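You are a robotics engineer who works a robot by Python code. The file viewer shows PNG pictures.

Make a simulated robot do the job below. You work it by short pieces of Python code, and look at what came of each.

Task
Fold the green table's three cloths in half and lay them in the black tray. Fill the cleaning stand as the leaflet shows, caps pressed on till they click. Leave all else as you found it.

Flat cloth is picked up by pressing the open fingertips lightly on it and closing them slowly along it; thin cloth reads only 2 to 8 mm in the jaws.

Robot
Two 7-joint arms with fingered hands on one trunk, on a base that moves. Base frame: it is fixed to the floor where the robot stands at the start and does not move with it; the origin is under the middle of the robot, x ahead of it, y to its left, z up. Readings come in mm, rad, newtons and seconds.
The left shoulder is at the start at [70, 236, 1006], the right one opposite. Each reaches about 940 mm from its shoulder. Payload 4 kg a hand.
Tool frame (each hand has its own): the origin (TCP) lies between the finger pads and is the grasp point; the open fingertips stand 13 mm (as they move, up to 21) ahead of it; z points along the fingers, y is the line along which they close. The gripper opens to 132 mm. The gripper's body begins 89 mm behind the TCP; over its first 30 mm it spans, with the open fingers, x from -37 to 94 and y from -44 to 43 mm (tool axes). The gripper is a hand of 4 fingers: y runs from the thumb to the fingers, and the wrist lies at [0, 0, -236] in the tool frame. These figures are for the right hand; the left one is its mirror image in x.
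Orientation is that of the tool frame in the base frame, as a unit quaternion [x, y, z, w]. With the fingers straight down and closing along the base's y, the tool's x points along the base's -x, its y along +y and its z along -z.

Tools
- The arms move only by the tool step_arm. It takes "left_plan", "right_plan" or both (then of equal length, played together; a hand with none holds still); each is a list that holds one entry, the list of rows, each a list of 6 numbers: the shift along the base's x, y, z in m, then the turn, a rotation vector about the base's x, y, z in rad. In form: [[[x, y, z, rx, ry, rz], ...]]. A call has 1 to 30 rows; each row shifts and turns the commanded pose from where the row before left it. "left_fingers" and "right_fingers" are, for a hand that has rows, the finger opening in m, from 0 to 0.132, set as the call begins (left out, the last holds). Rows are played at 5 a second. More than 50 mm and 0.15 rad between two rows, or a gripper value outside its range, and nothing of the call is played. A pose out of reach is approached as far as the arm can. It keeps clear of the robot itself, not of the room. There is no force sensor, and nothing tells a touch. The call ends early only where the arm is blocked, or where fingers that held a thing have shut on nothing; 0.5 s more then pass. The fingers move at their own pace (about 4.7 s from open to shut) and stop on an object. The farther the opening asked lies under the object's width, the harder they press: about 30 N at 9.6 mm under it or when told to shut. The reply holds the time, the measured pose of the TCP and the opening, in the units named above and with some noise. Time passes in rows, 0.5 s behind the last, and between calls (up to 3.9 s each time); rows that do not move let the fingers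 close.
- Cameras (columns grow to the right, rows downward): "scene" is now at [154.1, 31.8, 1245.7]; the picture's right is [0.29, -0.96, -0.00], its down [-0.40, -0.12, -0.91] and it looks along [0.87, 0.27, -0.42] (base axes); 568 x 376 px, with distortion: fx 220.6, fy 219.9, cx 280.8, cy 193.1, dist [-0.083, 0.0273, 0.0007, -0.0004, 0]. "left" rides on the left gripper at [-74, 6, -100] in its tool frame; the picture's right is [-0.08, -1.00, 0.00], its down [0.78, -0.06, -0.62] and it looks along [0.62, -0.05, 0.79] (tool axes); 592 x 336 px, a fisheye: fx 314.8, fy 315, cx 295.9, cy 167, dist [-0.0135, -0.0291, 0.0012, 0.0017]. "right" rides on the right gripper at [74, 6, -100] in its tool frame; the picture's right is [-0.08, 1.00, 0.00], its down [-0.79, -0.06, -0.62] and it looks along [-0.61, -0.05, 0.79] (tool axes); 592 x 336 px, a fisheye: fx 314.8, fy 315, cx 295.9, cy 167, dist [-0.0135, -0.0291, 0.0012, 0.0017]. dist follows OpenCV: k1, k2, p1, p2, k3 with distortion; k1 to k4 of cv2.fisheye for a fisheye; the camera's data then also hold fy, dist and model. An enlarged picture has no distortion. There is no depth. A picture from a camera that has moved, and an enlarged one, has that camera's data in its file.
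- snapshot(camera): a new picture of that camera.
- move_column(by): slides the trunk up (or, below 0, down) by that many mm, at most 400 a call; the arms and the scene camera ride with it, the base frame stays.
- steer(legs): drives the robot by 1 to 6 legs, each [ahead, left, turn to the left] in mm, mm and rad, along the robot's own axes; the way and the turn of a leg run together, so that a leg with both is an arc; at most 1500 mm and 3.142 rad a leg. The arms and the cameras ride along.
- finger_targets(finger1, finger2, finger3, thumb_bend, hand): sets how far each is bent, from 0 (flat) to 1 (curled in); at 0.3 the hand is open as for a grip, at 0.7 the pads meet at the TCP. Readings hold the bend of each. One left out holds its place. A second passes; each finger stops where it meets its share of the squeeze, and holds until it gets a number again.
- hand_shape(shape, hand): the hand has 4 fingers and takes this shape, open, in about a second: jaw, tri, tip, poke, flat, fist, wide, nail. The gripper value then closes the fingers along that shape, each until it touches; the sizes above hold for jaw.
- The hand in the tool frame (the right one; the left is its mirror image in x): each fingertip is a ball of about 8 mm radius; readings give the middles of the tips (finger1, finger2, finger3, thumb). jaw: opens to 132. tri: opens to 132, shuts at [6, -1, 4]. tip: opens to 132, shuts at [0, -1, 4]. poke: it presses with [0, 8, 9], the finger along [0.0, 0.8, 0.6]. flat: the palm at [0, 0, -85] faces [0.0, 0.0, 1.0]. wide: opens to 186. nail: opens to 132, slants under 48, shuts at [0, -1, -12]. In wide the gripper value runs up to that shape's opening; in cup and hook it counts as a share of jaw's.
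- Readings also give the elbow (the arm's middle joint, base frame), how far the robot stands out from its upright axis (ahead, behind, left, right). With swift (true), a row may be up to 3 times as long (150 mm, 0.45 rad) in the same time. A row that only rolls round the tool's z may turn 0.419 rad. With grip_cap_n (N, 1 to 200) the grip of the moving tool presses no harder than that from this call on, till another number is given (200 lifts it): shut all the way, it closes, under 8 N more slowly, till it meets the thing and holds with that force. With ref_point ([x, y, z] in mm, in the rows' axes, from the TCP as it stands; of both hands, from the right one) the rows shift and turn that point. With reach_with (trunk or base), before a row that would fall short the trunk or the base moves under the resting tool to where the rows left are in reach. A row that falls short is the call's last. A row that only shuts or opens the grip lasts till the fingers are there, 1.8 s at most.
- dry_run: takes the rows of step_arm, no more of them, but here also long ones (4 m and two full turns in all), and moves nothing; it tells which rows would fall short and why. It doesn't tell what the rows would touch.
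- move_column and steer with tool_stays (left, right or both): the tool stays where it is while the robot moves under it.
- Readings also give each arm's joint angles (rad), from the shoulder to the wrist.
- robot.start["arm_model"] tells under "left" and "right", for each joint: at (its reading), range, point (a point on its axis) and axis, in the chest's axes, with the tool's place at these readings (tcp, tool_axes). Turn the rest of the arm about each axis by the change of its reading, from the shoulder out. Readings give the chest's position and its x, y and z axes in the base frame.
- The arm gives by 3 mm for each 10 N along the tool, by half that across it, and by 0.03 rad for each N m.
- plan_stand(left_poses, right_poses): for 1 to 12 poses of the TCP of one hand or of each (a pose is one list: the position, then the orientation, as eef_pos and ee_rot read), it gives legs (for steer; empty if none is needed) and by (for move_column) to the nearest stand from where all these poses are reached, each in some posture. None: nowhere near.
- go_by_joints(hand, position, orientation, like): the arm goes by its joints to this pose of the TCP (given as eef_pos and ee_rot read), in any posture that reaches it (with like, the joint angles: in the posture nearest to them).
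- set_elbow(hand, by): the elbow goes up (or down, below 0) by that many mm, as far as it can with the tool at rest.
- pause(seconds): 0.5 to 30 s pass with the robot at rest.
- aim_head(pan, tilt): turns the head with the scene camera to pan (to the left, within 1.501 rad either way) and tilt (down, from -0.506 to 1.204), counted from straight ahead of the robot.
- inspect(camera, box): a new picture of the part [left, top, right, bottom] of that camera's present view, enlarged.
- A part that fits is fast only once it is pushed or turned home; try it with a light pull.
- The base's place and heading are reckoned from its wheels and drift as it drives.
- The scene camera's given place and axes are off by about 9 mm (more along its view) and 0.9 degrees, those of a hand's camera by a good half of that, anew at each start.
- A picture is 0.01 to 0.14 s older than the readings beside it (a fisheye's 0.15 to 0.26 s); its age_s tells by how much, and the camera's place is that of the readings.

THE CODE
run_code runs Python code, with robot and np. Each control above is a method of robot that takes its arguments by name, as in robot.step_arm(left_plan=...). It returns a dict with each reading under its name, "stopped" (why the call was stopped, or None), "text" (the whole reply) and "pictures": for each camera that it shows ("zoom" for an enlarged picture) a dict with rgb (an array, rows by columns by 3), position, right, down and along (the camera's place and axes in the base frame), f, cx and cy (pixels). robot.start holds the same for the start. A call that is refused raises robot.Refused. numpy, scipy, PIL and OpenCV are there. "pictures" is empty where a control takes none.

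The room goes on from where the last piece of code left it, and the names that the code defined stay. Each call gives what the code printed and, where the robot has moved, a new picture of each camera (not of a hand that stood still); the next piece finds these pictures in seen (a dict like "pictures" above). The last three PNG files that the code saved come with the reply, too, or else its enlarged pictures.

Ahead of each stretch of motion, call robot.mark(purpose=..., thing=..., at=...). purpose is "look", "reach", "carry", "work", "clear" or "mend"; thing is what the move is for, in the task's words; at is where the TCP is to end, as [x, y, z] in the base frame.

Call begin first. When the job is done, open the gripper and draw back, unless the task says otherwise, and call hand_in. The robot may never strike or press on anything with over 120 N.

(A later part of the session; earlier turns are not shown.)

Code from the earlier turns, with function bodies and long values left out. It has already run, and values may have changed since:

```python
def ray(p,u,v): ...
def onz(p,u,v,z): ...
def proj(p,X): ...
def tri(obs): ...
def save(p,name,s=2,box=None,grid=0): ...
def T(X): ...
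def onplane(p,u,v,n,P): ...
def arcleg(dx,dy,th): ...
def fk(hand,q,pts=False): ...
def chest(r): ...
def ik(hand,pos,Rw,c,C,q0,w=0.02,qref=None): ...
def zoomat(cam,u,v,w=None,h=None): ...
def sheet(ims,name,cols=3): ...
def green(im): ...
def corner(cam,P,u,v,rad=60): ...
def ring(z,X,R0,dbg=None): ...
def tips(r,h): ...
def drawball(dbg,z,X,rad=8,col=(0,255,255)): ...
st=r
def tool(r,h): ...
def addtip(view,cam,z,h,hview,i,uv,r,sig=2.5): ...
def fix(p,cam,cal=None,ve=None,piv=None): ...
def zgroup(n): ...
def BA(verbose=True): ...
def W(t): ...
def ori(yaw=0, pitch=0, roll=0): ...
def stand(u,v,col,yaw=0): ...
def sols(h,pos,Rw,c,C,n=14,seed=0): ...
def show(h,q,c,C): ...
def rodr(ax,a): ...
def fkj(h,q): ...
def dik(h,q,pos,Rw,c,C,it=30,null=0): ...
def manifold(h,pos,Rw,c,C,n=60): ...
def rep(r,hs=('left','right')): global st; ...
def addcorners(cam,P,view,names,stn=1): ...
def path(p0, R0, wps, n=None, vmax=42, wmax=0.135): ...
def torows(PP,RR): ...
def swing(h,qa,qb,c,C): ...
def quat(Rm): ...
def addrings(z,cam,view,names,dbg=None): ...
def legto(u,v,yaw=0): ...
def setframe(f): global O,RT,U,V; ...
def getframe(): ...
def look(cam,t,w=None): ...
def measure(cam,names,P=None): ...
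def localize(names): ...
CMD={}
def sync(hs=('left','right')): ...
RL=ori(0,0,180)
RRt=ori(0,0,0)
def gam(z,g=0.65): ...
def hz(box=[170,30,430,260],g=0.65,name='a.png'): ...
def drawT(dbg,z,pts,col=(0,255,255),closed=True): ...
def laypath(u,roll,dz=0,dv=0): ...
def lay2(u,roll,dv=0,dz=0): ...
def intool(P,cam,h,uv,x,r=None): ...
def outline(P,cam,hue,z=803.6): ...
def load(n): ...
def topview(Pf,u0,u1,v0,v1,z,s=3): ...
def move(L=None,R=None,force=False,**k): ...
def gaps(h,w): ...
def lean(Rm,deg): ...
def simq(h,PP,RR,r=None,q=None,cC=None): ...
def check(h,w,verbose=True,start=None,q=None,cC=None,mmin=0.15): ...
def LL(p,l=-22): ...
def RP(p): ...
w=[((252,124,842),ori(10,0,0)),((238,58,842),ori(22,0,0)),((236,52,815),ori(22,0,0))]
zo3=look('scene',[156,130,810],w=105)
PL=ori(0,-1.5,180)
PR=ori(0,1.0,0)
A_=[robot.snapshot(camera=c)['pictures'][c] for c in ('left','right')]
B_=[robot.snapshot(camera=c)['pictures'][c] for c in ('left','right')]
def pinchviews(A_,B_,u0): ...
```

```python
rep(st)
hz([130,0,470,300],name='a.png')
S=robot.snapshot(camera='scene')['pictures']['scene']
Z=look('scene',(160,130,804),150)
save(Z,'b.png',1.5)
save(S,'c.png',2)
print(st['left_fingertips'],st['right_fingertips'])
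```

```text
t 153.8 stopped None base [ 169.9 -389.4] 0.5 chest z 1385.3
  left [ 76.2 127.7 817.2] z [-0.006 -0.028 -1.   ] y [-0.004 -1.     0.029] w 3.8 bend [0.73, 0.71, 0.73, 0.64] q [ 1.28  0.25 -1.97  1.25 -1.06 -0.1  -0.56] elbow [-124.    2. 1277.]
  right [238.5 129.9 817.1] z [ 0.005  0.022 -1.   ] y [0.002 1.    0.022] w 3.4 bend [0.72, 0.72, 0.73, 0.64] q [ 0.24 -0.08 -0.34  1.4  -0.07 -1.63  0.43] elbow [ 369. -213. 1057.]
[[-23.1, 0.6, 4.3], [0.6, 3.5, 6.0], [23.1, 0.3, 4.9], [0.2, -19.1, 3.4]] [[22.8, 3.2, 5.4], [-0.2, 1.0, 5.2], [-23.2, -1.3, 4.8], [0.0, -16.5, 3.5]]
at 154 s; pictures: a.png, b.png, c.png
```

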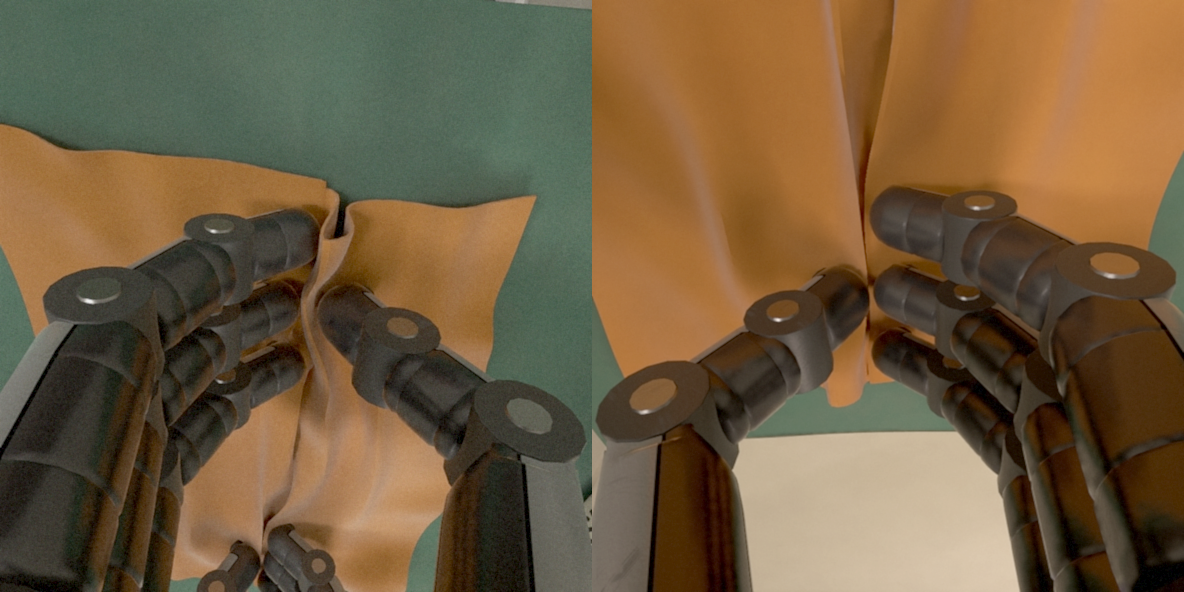

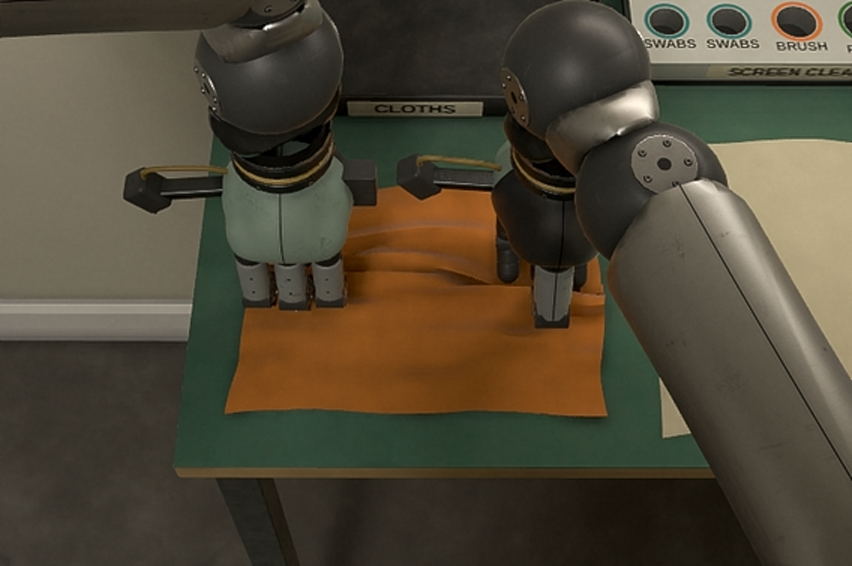

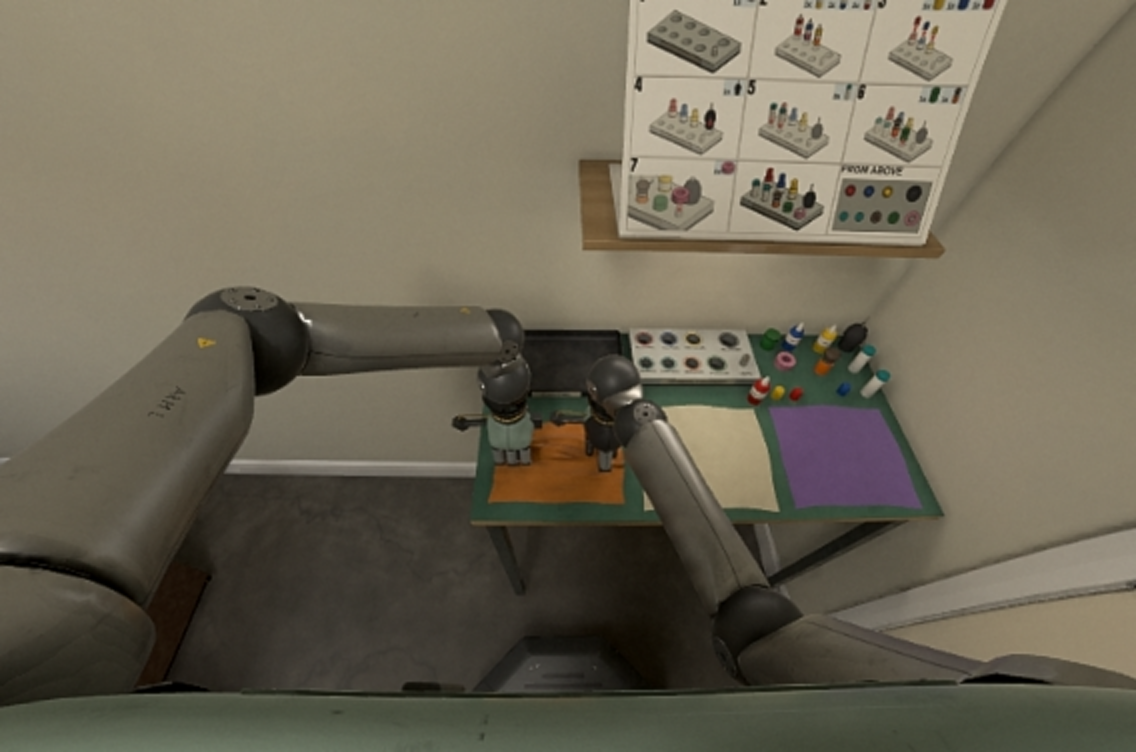

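```python
import os
print(sorted(os.listdir('pics'))[-30:] if os.path.exists('pics') else os.listdir('.'))
try:
    sheet([gam(A_[0]),gam(A_[1]),gam(B_[0]),gam(B_[1])],'a.png',2)
    pinchviews(A_,B_,10)
except Exception as e: print(e)
```

```text
['359_scene.json', '359_scene.png', '361_left.json', '361_left.png', '362_right.json', '362_right.png', '364_left.json', '364_left.png', '365_right.json', '365_right.png', '366_zoom.json', '366_zoom.png', '367_zoom.json', '367_zoom.png', '368_left.json', '368_left.png', '368_right.json', '368_right.png', '368_scene.json', '368_scene.png', '369_zoom.json', '369_zoom.png', '370_zoom.json', '370_zoom.png', '371_scene.json', '371_scene.png', '372_scene.json', '372_scene.png', '373_zoom.json', '373_zoom.png']
at 154 s; pictures: a.png, b.png
```

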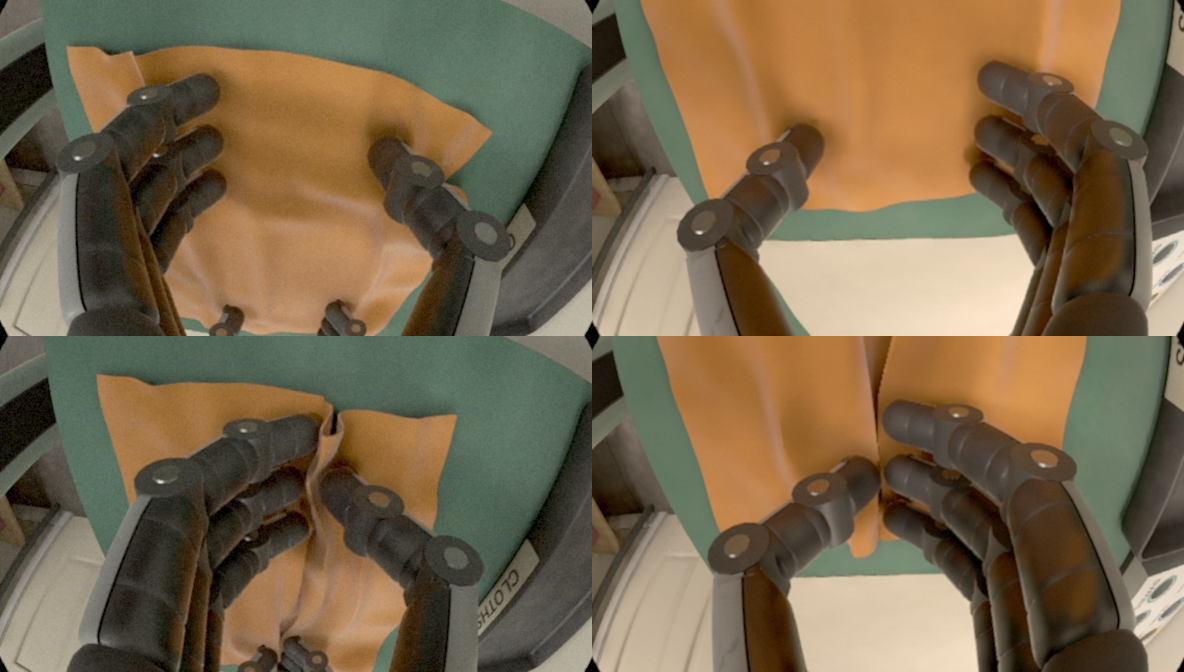

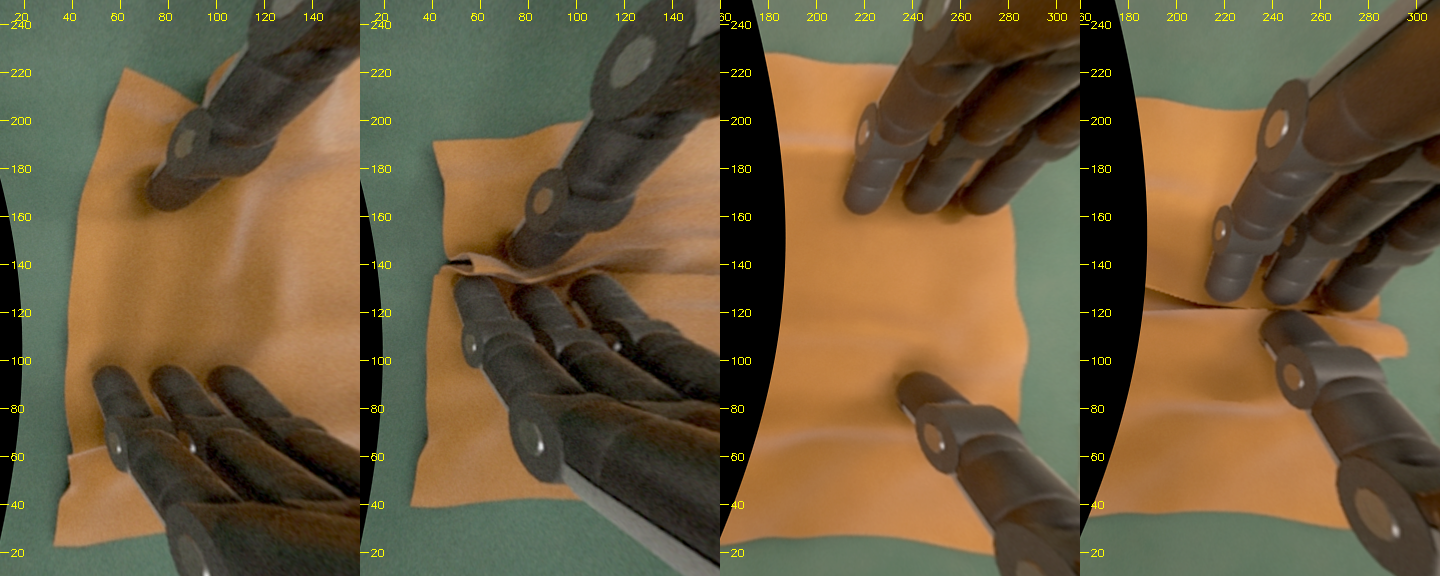

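```python
robot.mark(purpose='mend',thing='orange cloth',at=list(W((237,128,815.3))))
r=move(L=[((75,128.5,815.3),ori(0,-0.8,180))],R=[((237,128,815.3),ori(0,0.8,0))],lf=68,rf=66,n=2,post=9)
C_=[robot.snapshot(camera=c)['pictures'][c] for c in ('left','right')]
sheet([gam(C_[0]),gam(C_[1])],'a.png',2)
pinchviews(B_,C_,10)
Z=look('scene',(160,130,804),150);save(Z,'c.png',1.5)
```

```text
t 156.7 stopped None base [ 169.9 -389.3] 0.5 chest z 1385.3
  left [ 76.2 128.2 816.4] z [-0.003 -0.016 -1.   ] y [-0.    -1.     0.016] w 36.8 bend [0.57, 0.59, 0.58, 0.6] q [ 1.28  0.26 -1.97  1.26 -1.05 -0.12 -0.55] elbow [-127.    1. 1277.]
  right [238.4 129.1 816.4] z [ 0.005  0.02  -1.   ] y [0.002 1.    0.02 ] w 43.7 bend [0.58, 0.55, 0.55, 0.58] q [ 0.23 -0.08 -0.34  1.41 -0.07 -1.63  0.43] elbow [ 369. -214. 1056.]
   off cmd left [ 1.2 -0.3  1.1] rot [-0.13  0.17 -0.01] [[-23.1, 30.1, 4.6], [-0.1, 26.6, 5.0], [24.0, 26.8, 5.3], [0.3, -24.1, 2.5]]
   off cmd right [1.4 1.1 1.1] rot [ 0.37 -0.26 -0.12] [[23.2, 28.9, 5.3], [0.2, 33.0, 5.5], [-23.5, 31.5, 5.2], [-0.3, -26.6, 3.2]]
at 157 s; pictures: scene, right, left, a.png, b.png, c.png
```

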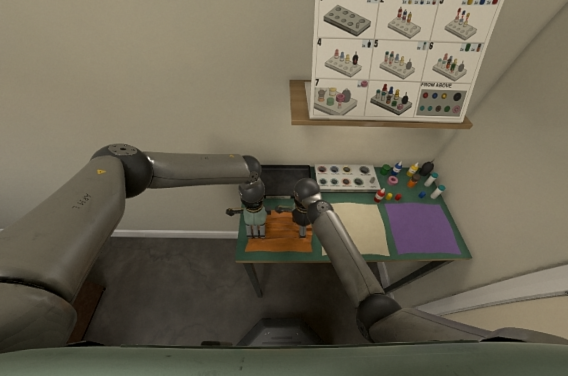

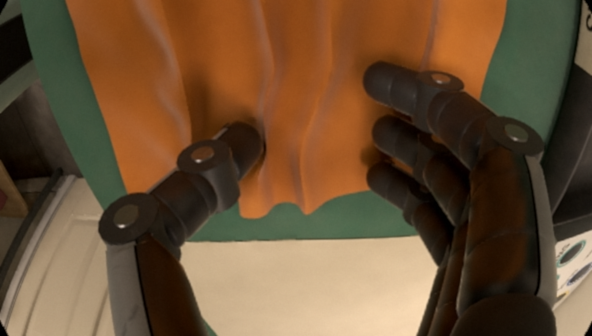

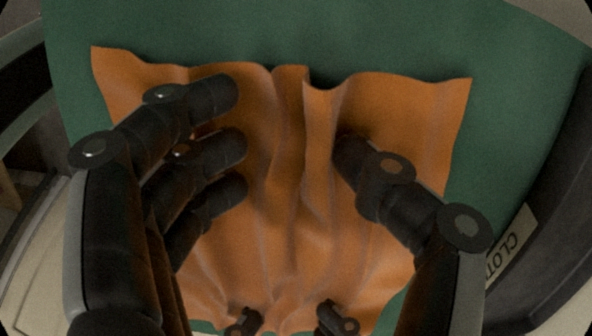

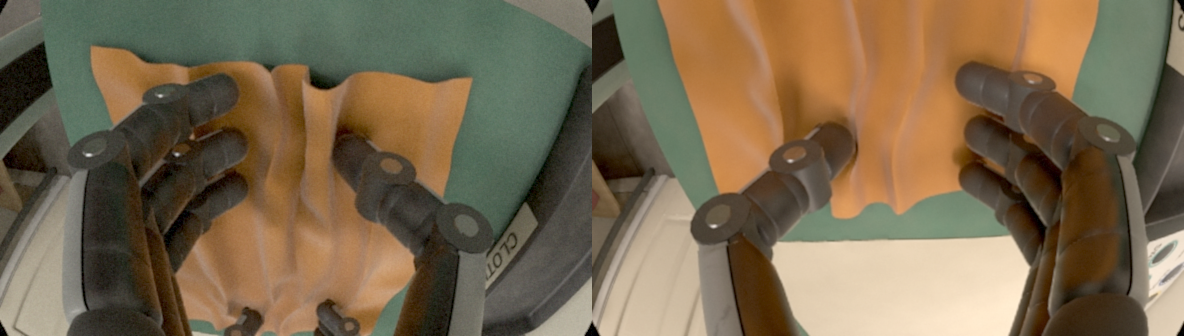

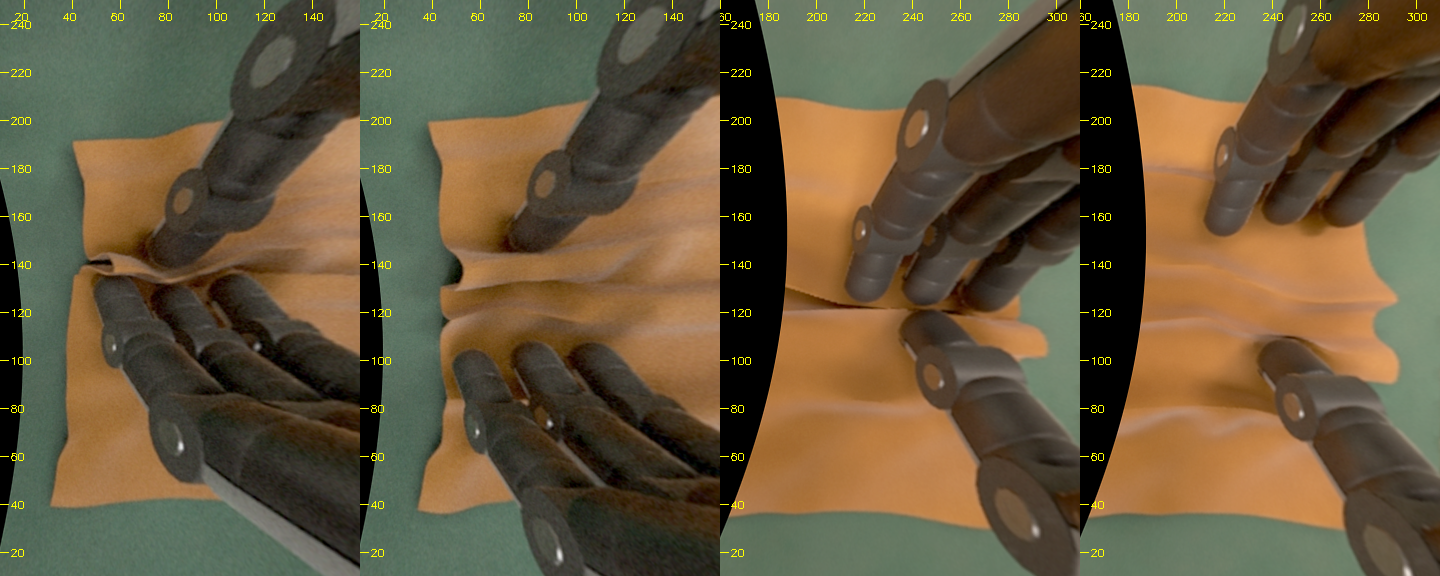

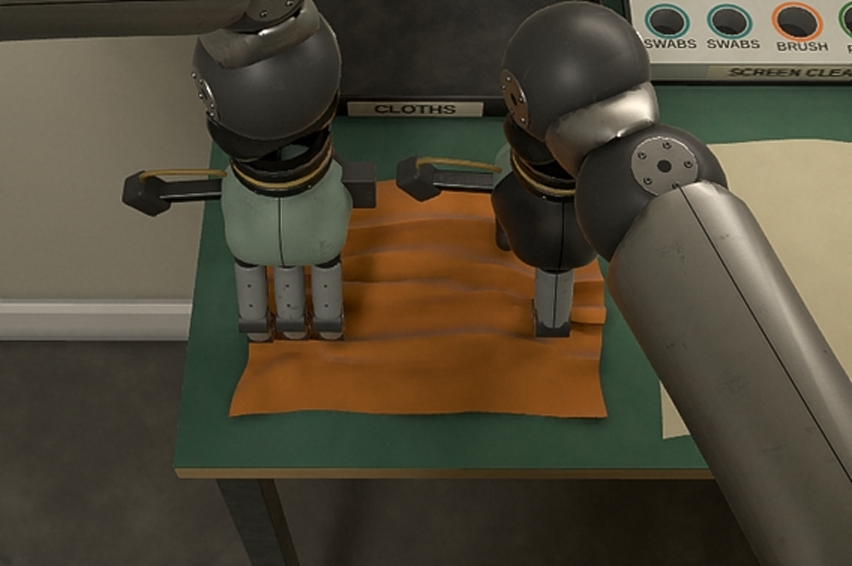

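```python
def endq(h,w,start=None,q=None,cC=None):
    PP,RR=path(*(start or CMD[h]),[(W(t),Rm) for t,Rm in w],vmax=20,wmax=.08);cC=cC or chest(st);return simq(h,PP,RR,q=q,cC=cC)[-1][0]
def plan_far(u,roll,v0):
    return [((u,v0,815),ori(0,0,roll)),((u,v0+15,880),ori(0,15,roll)),((u,270,980),ori(0,45,roll)),((u,340,1015),ori(0,58,roll)),((u,398,1005),ori(0,62,roll)),((u,392,985),ori(0,60,roll)),((u,340,930),ori(0,48,roll)),((u,285,880),ori(0,38,roll)),((u,320,848),ori(0,33,roll)),((u,362,830),ori(0,30,roll))]
for h,u,roll,v0 in (('left',68,180,173),('right',230,0,181)):
    check(h,plan_far(u,roll,v0))
```

```text
left OK shelf gap 144, wall gap 803, err 0.1, margin 0.34 (j3) end [ 1.23  0.03 -2.1   0.62 -0.59 -0.15 -0.83] marg 0.43 elbow [ -49.   -1. 1254.] j5 [  59.  212. 1106.]
right OK shelf gap 80, wall gap 391, err 0.0, margin 0.27 (j2) end [ 0.75 -0.05 -0.62  0.65 -0.13 -0.86  0.73] marg 0.35 elbow [ 368.  -67. 1150.] j5 [ 269.  180. 1057.]
at 157 s; pictures: none, as the robot has not moved
```

```python
robot.mark(purpose='reach',thing='orange cloth',at=list(W((235,181,826))))
r=move(L=[((75,129,833),None),((74,155,837),None),((73,173,828),ori(0,-1,180))],R=[((237,129,833),None),((236,158,837),None),((235,181,828),ori(0,0.6,0))],lf=28,rf=28,n=7,post=1)
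A_=[robot.snapshot(camera=c)['pictures'][c] for c in ('left','right')]
sheet([topview(fix(A_[0],'left'),10,160,100,260,804,s=4),topview(fix(A_[1],'right'),160,310,100,260,804,s=4)],'b.png',2)
Z=look('scene',(160,130,804),150);save(Z,'c.png',1.5)
```

```text
t 158.0 stopped stopped in row 5 (left hand): the held thing left the tool; the commanded pose is now the measured one base [ 169.9 -389.3] 0.5 chest z 1385.1
  left [ 75.6 148.9 836.6] z [ 0.001 -0.012 -1.   ] y [-0.002 -1.     0.012] w 28.6 bend [0.62, 0.62, 0.62, 0.61] q [ 1.32  0.26 -1.95  1.24 -1.08 -0.09 -0.57] elbow [-126.    5. 1289.]
  right [237.4 154.1 837.1] z [ 0.005  0.016 -1.   ] y [0.002 1.    0.016] w 28.3 bend [0.61, 0.62, 0.61, 0.62] q [ 0.3  -0.1  -0.32  1.37 -0.08 -1.67  0.42] elbow [ 362. -192. 1065.]
   ['stopped in row 5 (left hand): the held thing left the tool; the commanded pose is now the measured one']
   off cmd left [  2.6 -24.1   8.6] rot [ 0.31 -0.05 -0.12] [[-23.0, 21.3, 4.8], [-0.1, 21.9, 5.3], [23.6, 22.2, 4.4], [0.1, -22.9, 3.1]]
   off cmd right [  2.4 -26.9   9.1] rot [ 0.34 -0.28 -0.12] [[22.4, 22.2, 5.6], [0.1, 21.7, 5.3], [-23.4, 22.0, 4.6], [-0.2, -22.9, 4.2]]
at 158 s; pictures: scene, right, left, b.png, c.png
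```

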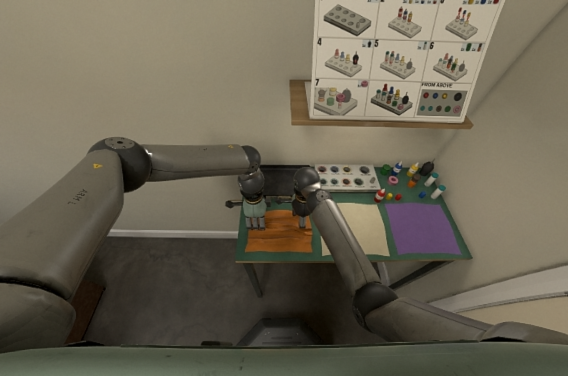

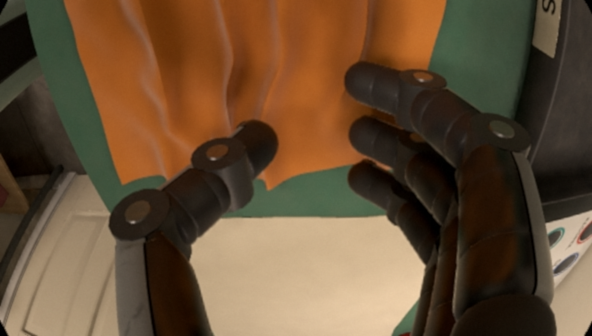

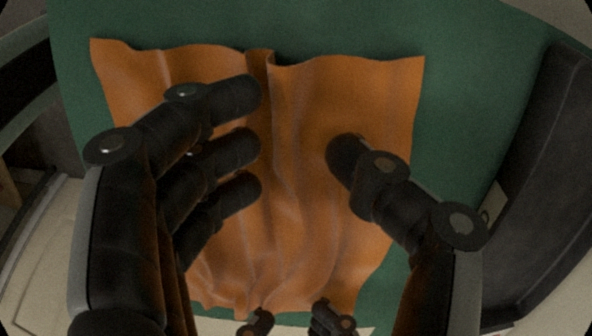

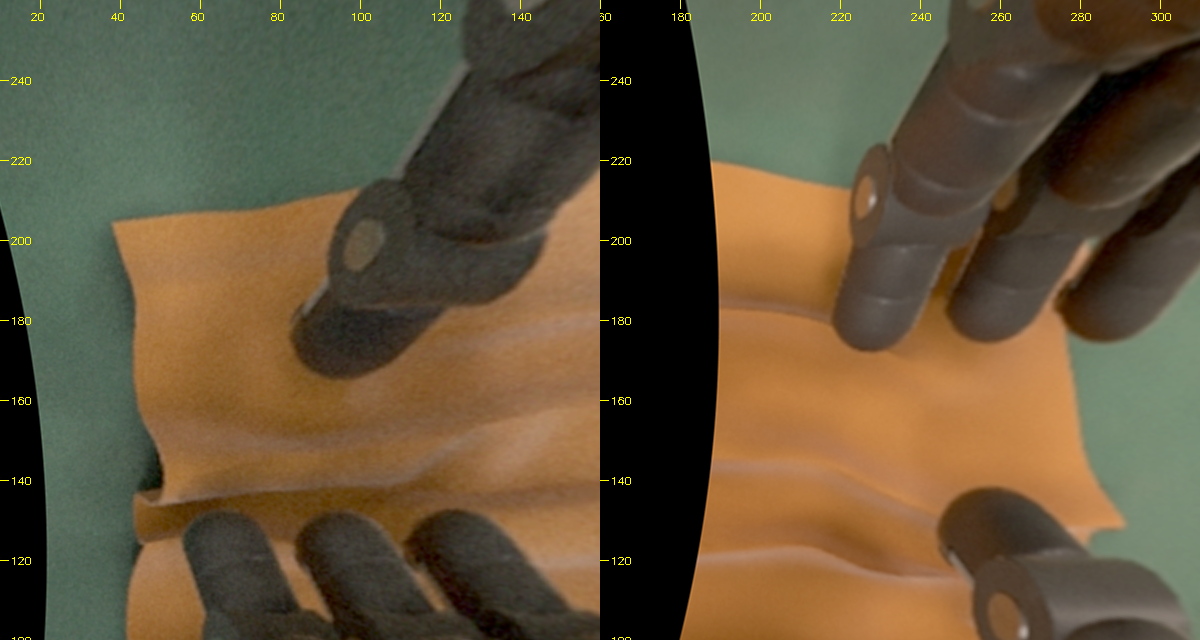

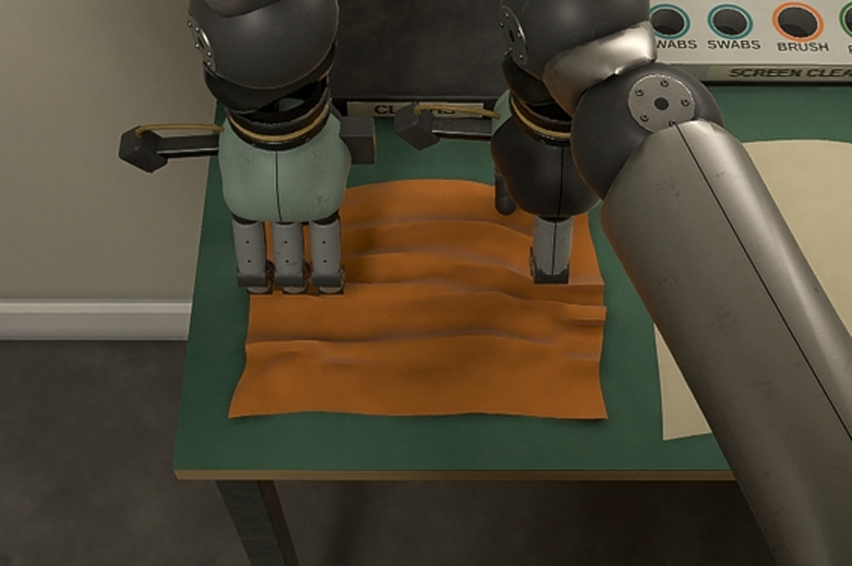

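```python
robot.mark(purpose='reach',thing='orange cloth',at=list(W((236,185,815.3))))
r=move(L=[((73,175,833),ori(0,-1,180)),((72,181.5,824),None),((72,181.5,815.2),None)],R=[((235,179,833),ori(0,0.6,0)),((235,185,824),None),((235,185,815.2),None)],n=7)
A_=[robot.snapshot(camera=c)['pictures'][c] for c in ('left','right')]
sheet([topview(fix(A_[0],'left'),10,160,100,260,804,s=4),topview(fix(A_[1],'right'),160,310,100,260,804,s=4)],'b.png',2)
```

```text
t 159.6 stopped None base [ 169.9 -389.3] 0.5 chest z 1385.5
  left [ 72.2 180.9 816.9] z [ 0.001 -0.012 -1.   ] y [-0.    -1.     0.012] w 28.8 bend [0.62, 0.62, 0.62, 0.61] q [ 1.29  0.17 -1.98  1.01 -1.04  0.   -0.68] elbow [ -96.    5. 1276.]
  right [234.8 184.3 817.6] z [-0.003  0.008 -1.   ] y [0.    1.    0.008] w 28.3 bend [0.62, 0.62, 0.62, 0.62] q [ 0.4  -0.13 -0.28  1.17 -0.08 -1.58  0.39] elbow [ 353. -160. 1081.]
   off cmd left [ 0.2 -0.6  1.7] rot [ 0.31 -0.05 -0.01] [[-23.0, 21.3, 4.8], [-0.1, 21.9, 5.3], [23.6, 22.2, 4.4], [0.1, -22.9, 3.1]]
   off cmd right [-0.2 -0.7  2.4] rot [-0.15  0.15 -0.01] [[22.4, 22.2, 5.6], [0.1, 21.7, 5.3], [-23.4, 22.0, 4.6], [-0.3, -24.4, 4.3]]
at 160 s; pictures: scene, right, left, b.png
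```

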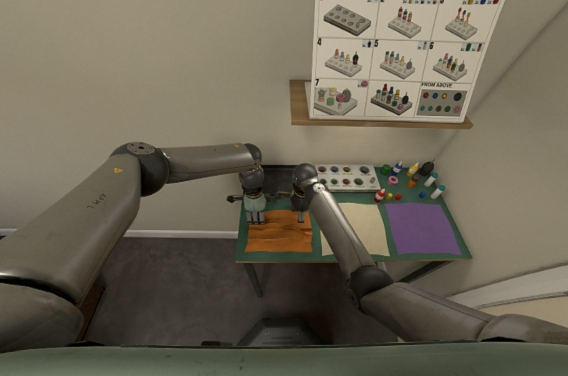

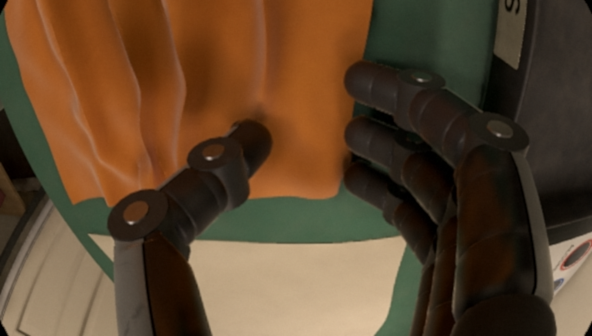

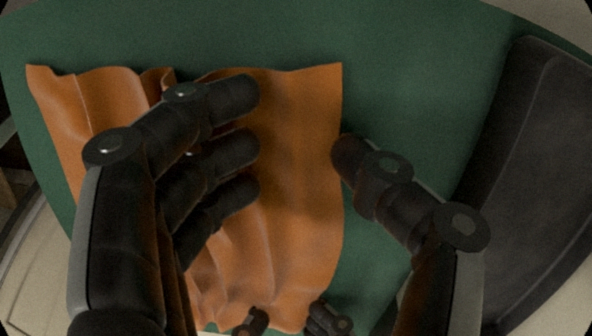

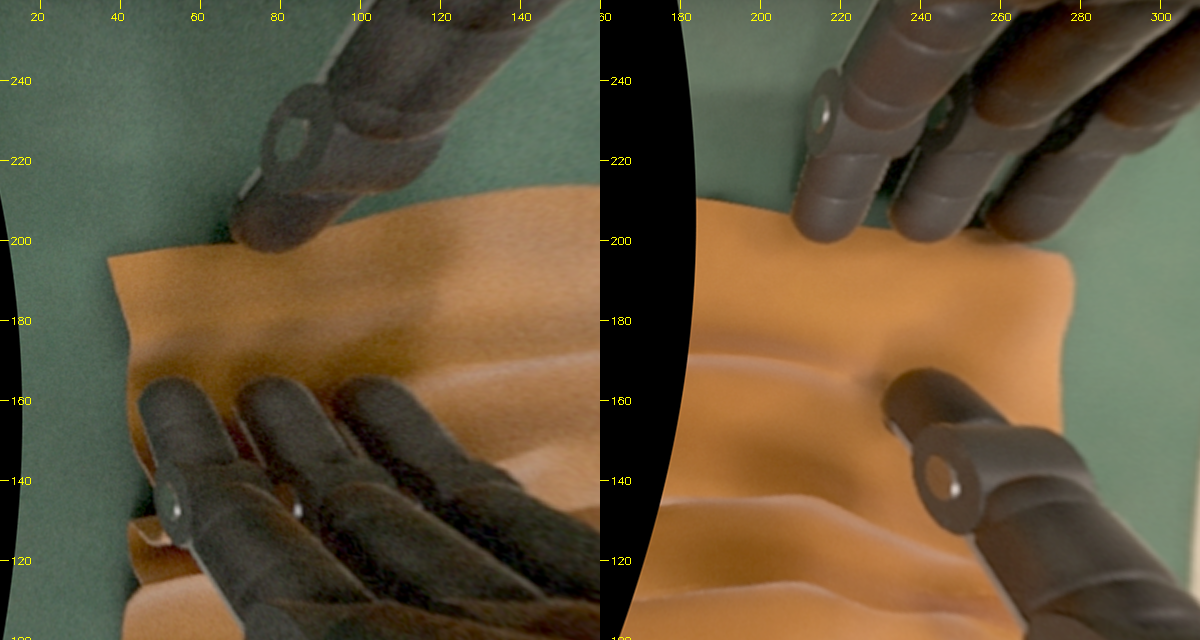

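```python
robot.mark(purpose='reach',thing='orange cloth',at=list(W((235,176,815.6))))
r=move(L=[((72,180,821),ori(0,-2,180)),((72,174,820),None),((72,173.5,815.3),None)],R=[((235,183,821),ori(0,1.2,0)),((235,176,820),None),((235,175.5,815.7),None)],n=4,post=1)
A_=[robot.snapshot(camera=c)['pictures'][c] for c in ('left','right')]
sheet([topview(fix(A_[0],'left'),10,160,100,260,804,s=4),topview(fix(A_[1],'right'),160,310,100,260,804,s=4)],'b.png',2)
```

```text
t 160.7 stopped None base [ 169.9 -389.3] 0.5 chest z 1385.5
  left [ 72.5 173.4 817.9] z [ 0.004 -0.028 -1.   ] y [-0.    -1.     0.028] w 29.0 bend [0.62, 0.62, 0.62, 0.61] q [ 1.28  0.18 -1.97  1.03 -1.06  0.   -0.68] elbow [ -99.    4. 1276.]
  right [234.9 174.4 817.7] z [-0.003  0.02  -1.   ] y [0.   1.   0.02] w 28.8 bend [0.62, 0.62, 0.62, 0.62] q [ 0.36 -0.12 -0.3   1.23 -0.07 -1.58  0.4 ] elbow [ 357. -172. 1075.]
   off cmd left [ 0.5 -0.1  2.6] rot [ 0.41 -0.22 -0.  ] [[-23.0, 21.3, 4.8], [-0.1, 21.9, 5.3], [23.6, 22.2, 4.4], [0.1, -22.9, 3.1]]
   off cmd right [-0.1 -1.1  2. ] rot [-0.06  0.19 -0.  ] [[22.4, 22.2, 5.6], [0.1, 21.7, 5.3], [-23.4, 22.0, 4.6], [-0.3, -24.4, 4.3]]
at 161 s; pictures: scene, right, left, b.png
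```

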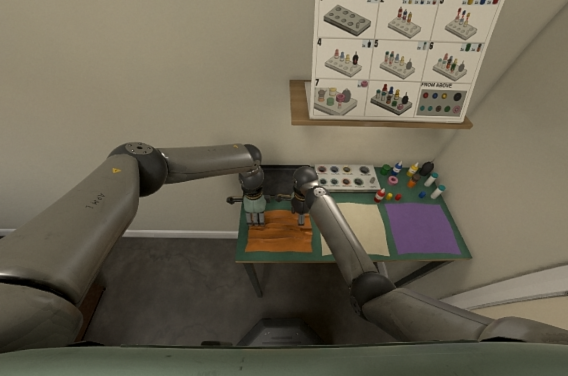

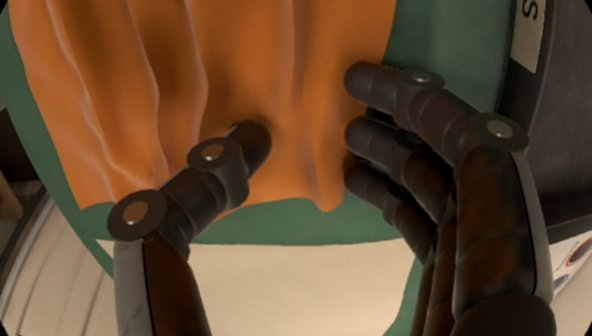

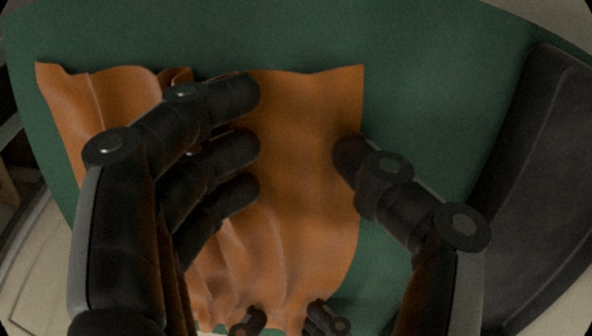

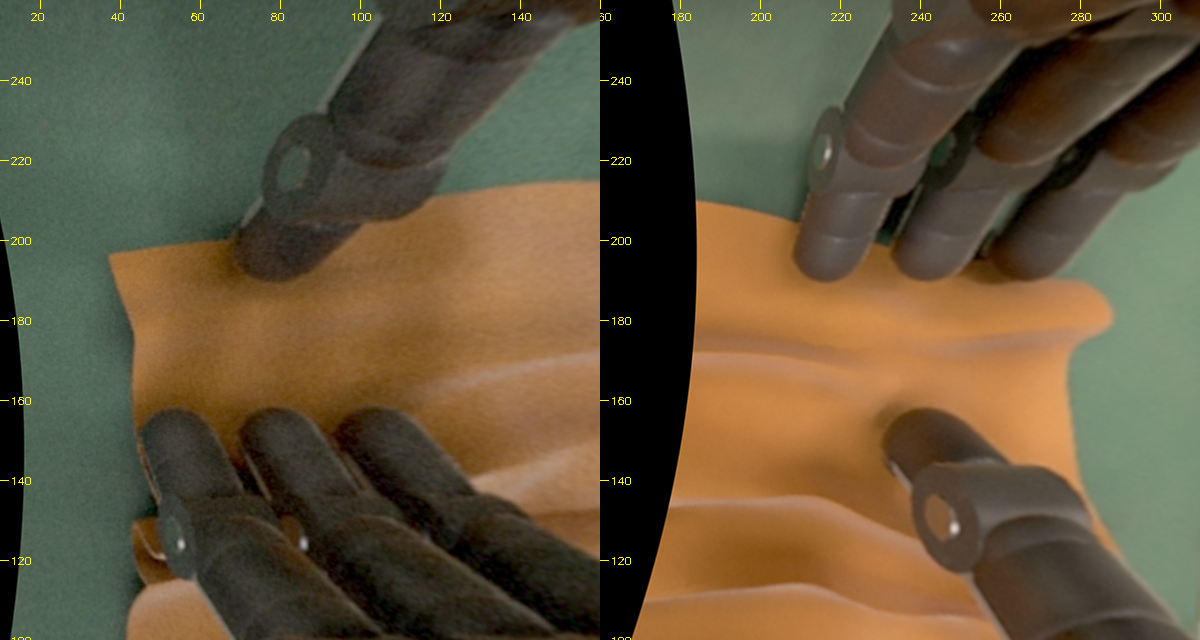

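```python
robot.mark(purpose='reach',thing='orange cloth',at=list(W((235,175.5,816))))
r=move(L=[((72,173.5,815.9),None)],R=[((235,175.5,816),None)],n=1,post=6,lf=0,rf=0,cap=7)
hz([130,0,470,300])
```

```text
t 163.9 stopped None base [ 169.9 -389.3] 0.5 chest z 1385.3
  left [ 72.3 173.6 816.8] z [ 0.002 -0.03  -1.   ] y [-0.   -1.    0.03] w 3.6 bend [0.73, 0.73, 0.74, 0.65] q [ 1.28  0.18 -1.97  1.02 -1.06  0.   -0.68] elbow [ -99.    4. 1276.]
  right [235.1 174.8 817. ] z [-0.003  0.022 -1.   ] y [0.    1.    0.022] w 2.9 bend [0.74, 0.73, 0.74, 0.65] q [ 0.36 -0.11 -0.3   1.23 -0.07 -1.58  0.4 ] elbow [ 357. -172. 1074.]
   off cmd left [0.3 0.1 0.9] rot [ 0.29 -0.12 -0.  ] [[-23.0, -0.9, 4.4], [-0.1, 1.1, 4.8], [23.1, -1.4, 3.5], [0.6, -16.0, 2.3]]
   off cmd right [ 0.1 -0.7  1. ] rot [ 0.05  0.2  -0.  ] [[23.0, -3.2, 4.1], [0.1, 1.2, 5.1], [-22.8, -2.6, 3.9], [0.8, -15.1, 2.1]]
at 164 s; pictures: scene, right, left, a.png
```

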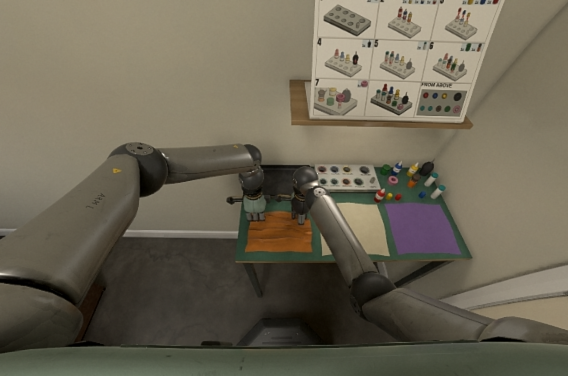

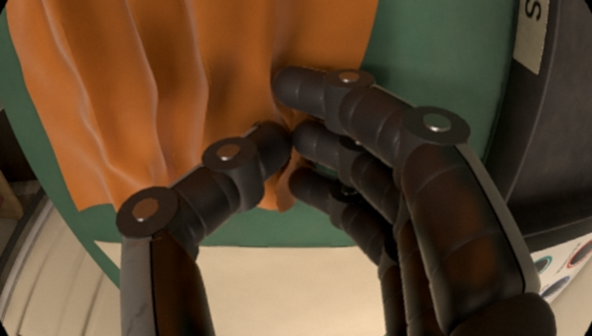

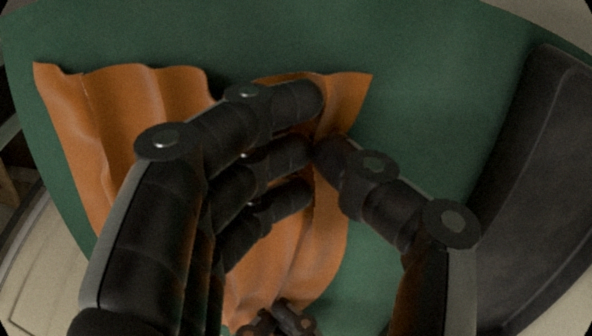

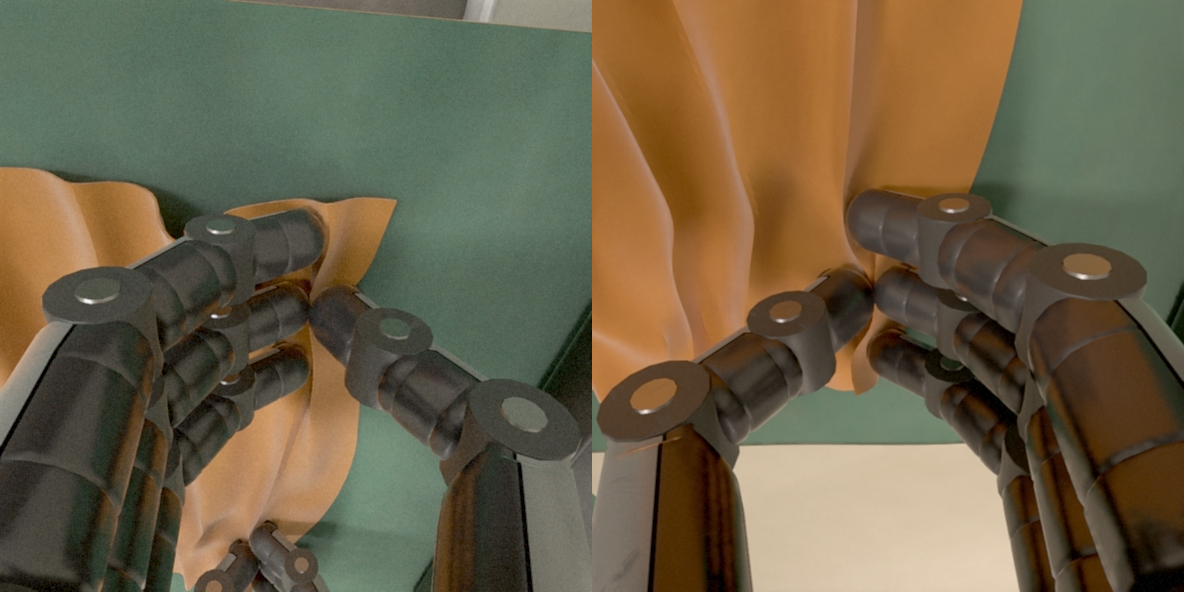

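```python
robot.mark(purpose='carry',thing='orange cloth',at=list(W((235,180,834))))
r=move(L=[((72,177,834),ori(0,0,180))],R=[((235,179,834),ori(0,2,0))],n=3,post=1)
hz([130,0,470,300])
Z=look('scene',(160,130,804),150);save(Z,'c.png',1.5)
```

```text
t 165.2 stopped None base [ 169.9 -389.4] 0.5 chest z 1385.3
  left [ 72.2 176.9 834.9] z [ 0.    -0.002 -1.   ] y [-0.002 -1.     0.002] w 0.6 bend [0.74, 0.72, 0.74, 0.66] q [ 1.32  0.21 -1.96  1.11 -1.07 -0.04 -0.64] elbow [-111.    7. 1287.]
  right [234.8 178.6 834.9] z [-0.004  0.036 -0.999] y [0.    0.999 0.036] w 2.3 bend [0.74, 0.72, 0.74, 0.65] q [ 0.36 -0.11 -0.3   1.28 -0.07 -1.62  0.4 ] elbow [ 358. -172. 1074.]
   off cmd left [ 0.2 -0.1  0.9] rot [-0.11 -0.01 -0.12] [[-22.7, -2.2, 3.7], [0.1, 1.8, 5.5], [23.3, -3.4, 3.5], [-0.1, -13.5, 2.5]]
   off cmd right [-0.2 -0.4  0.9] rot [ 0.05  0.25 -0.  ] [[23.0, -3.2, 4.1], [-0.1, 1.8, 4.8], [-23.5, -4.1, 4.0], [0.8, -15.1, 2.1]]
at 165 s; pictures: scene, right, left, a.png, c.png
```

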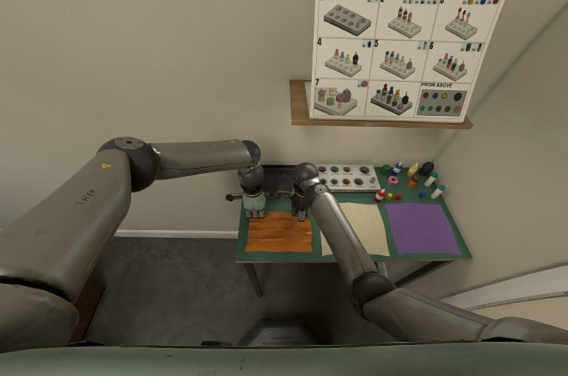

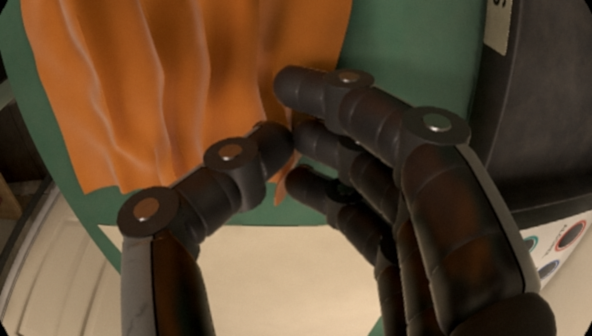

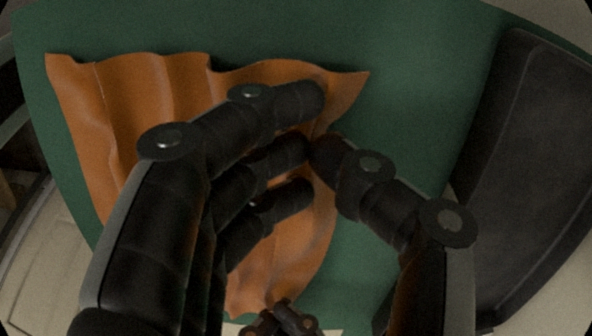

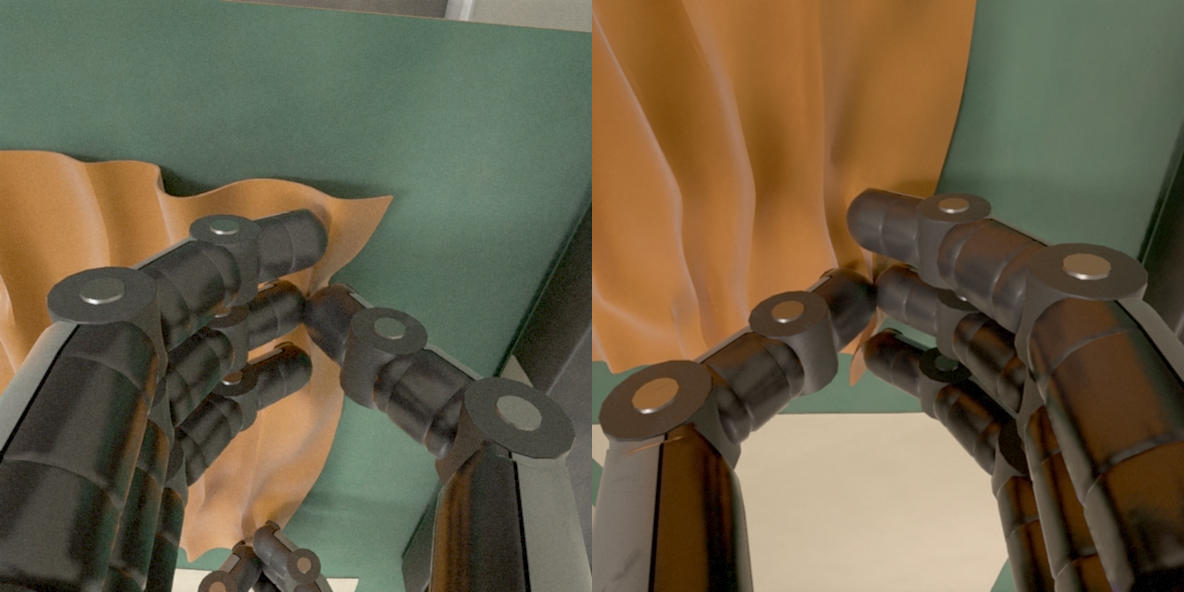

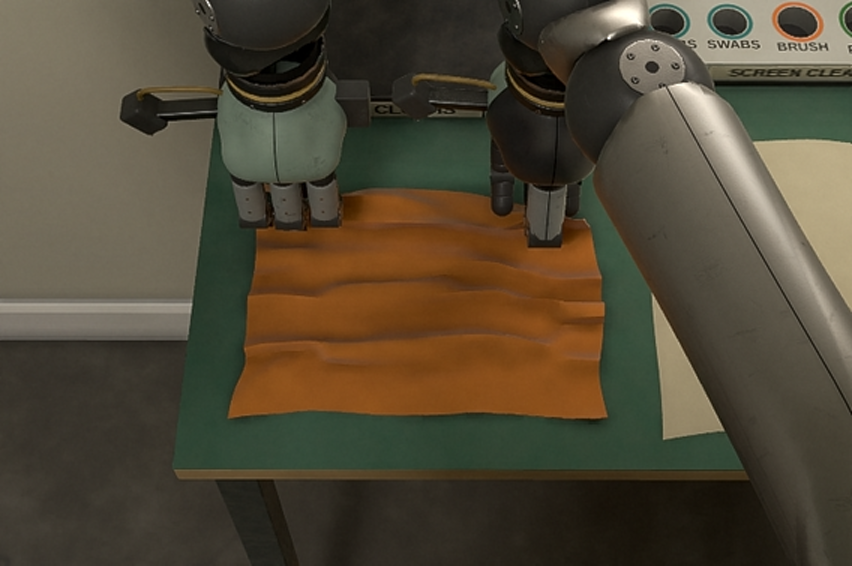

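```python
hz([250,70,390,210],g=0.6)
Z=look('scene',(235,180,820),40);Z2=look('scene',(72,180,820),40);sheet([gam(Z2),gam(Z)],'c.png',2)
```

```text
at 165 s; pictures: a.png, c.png
```

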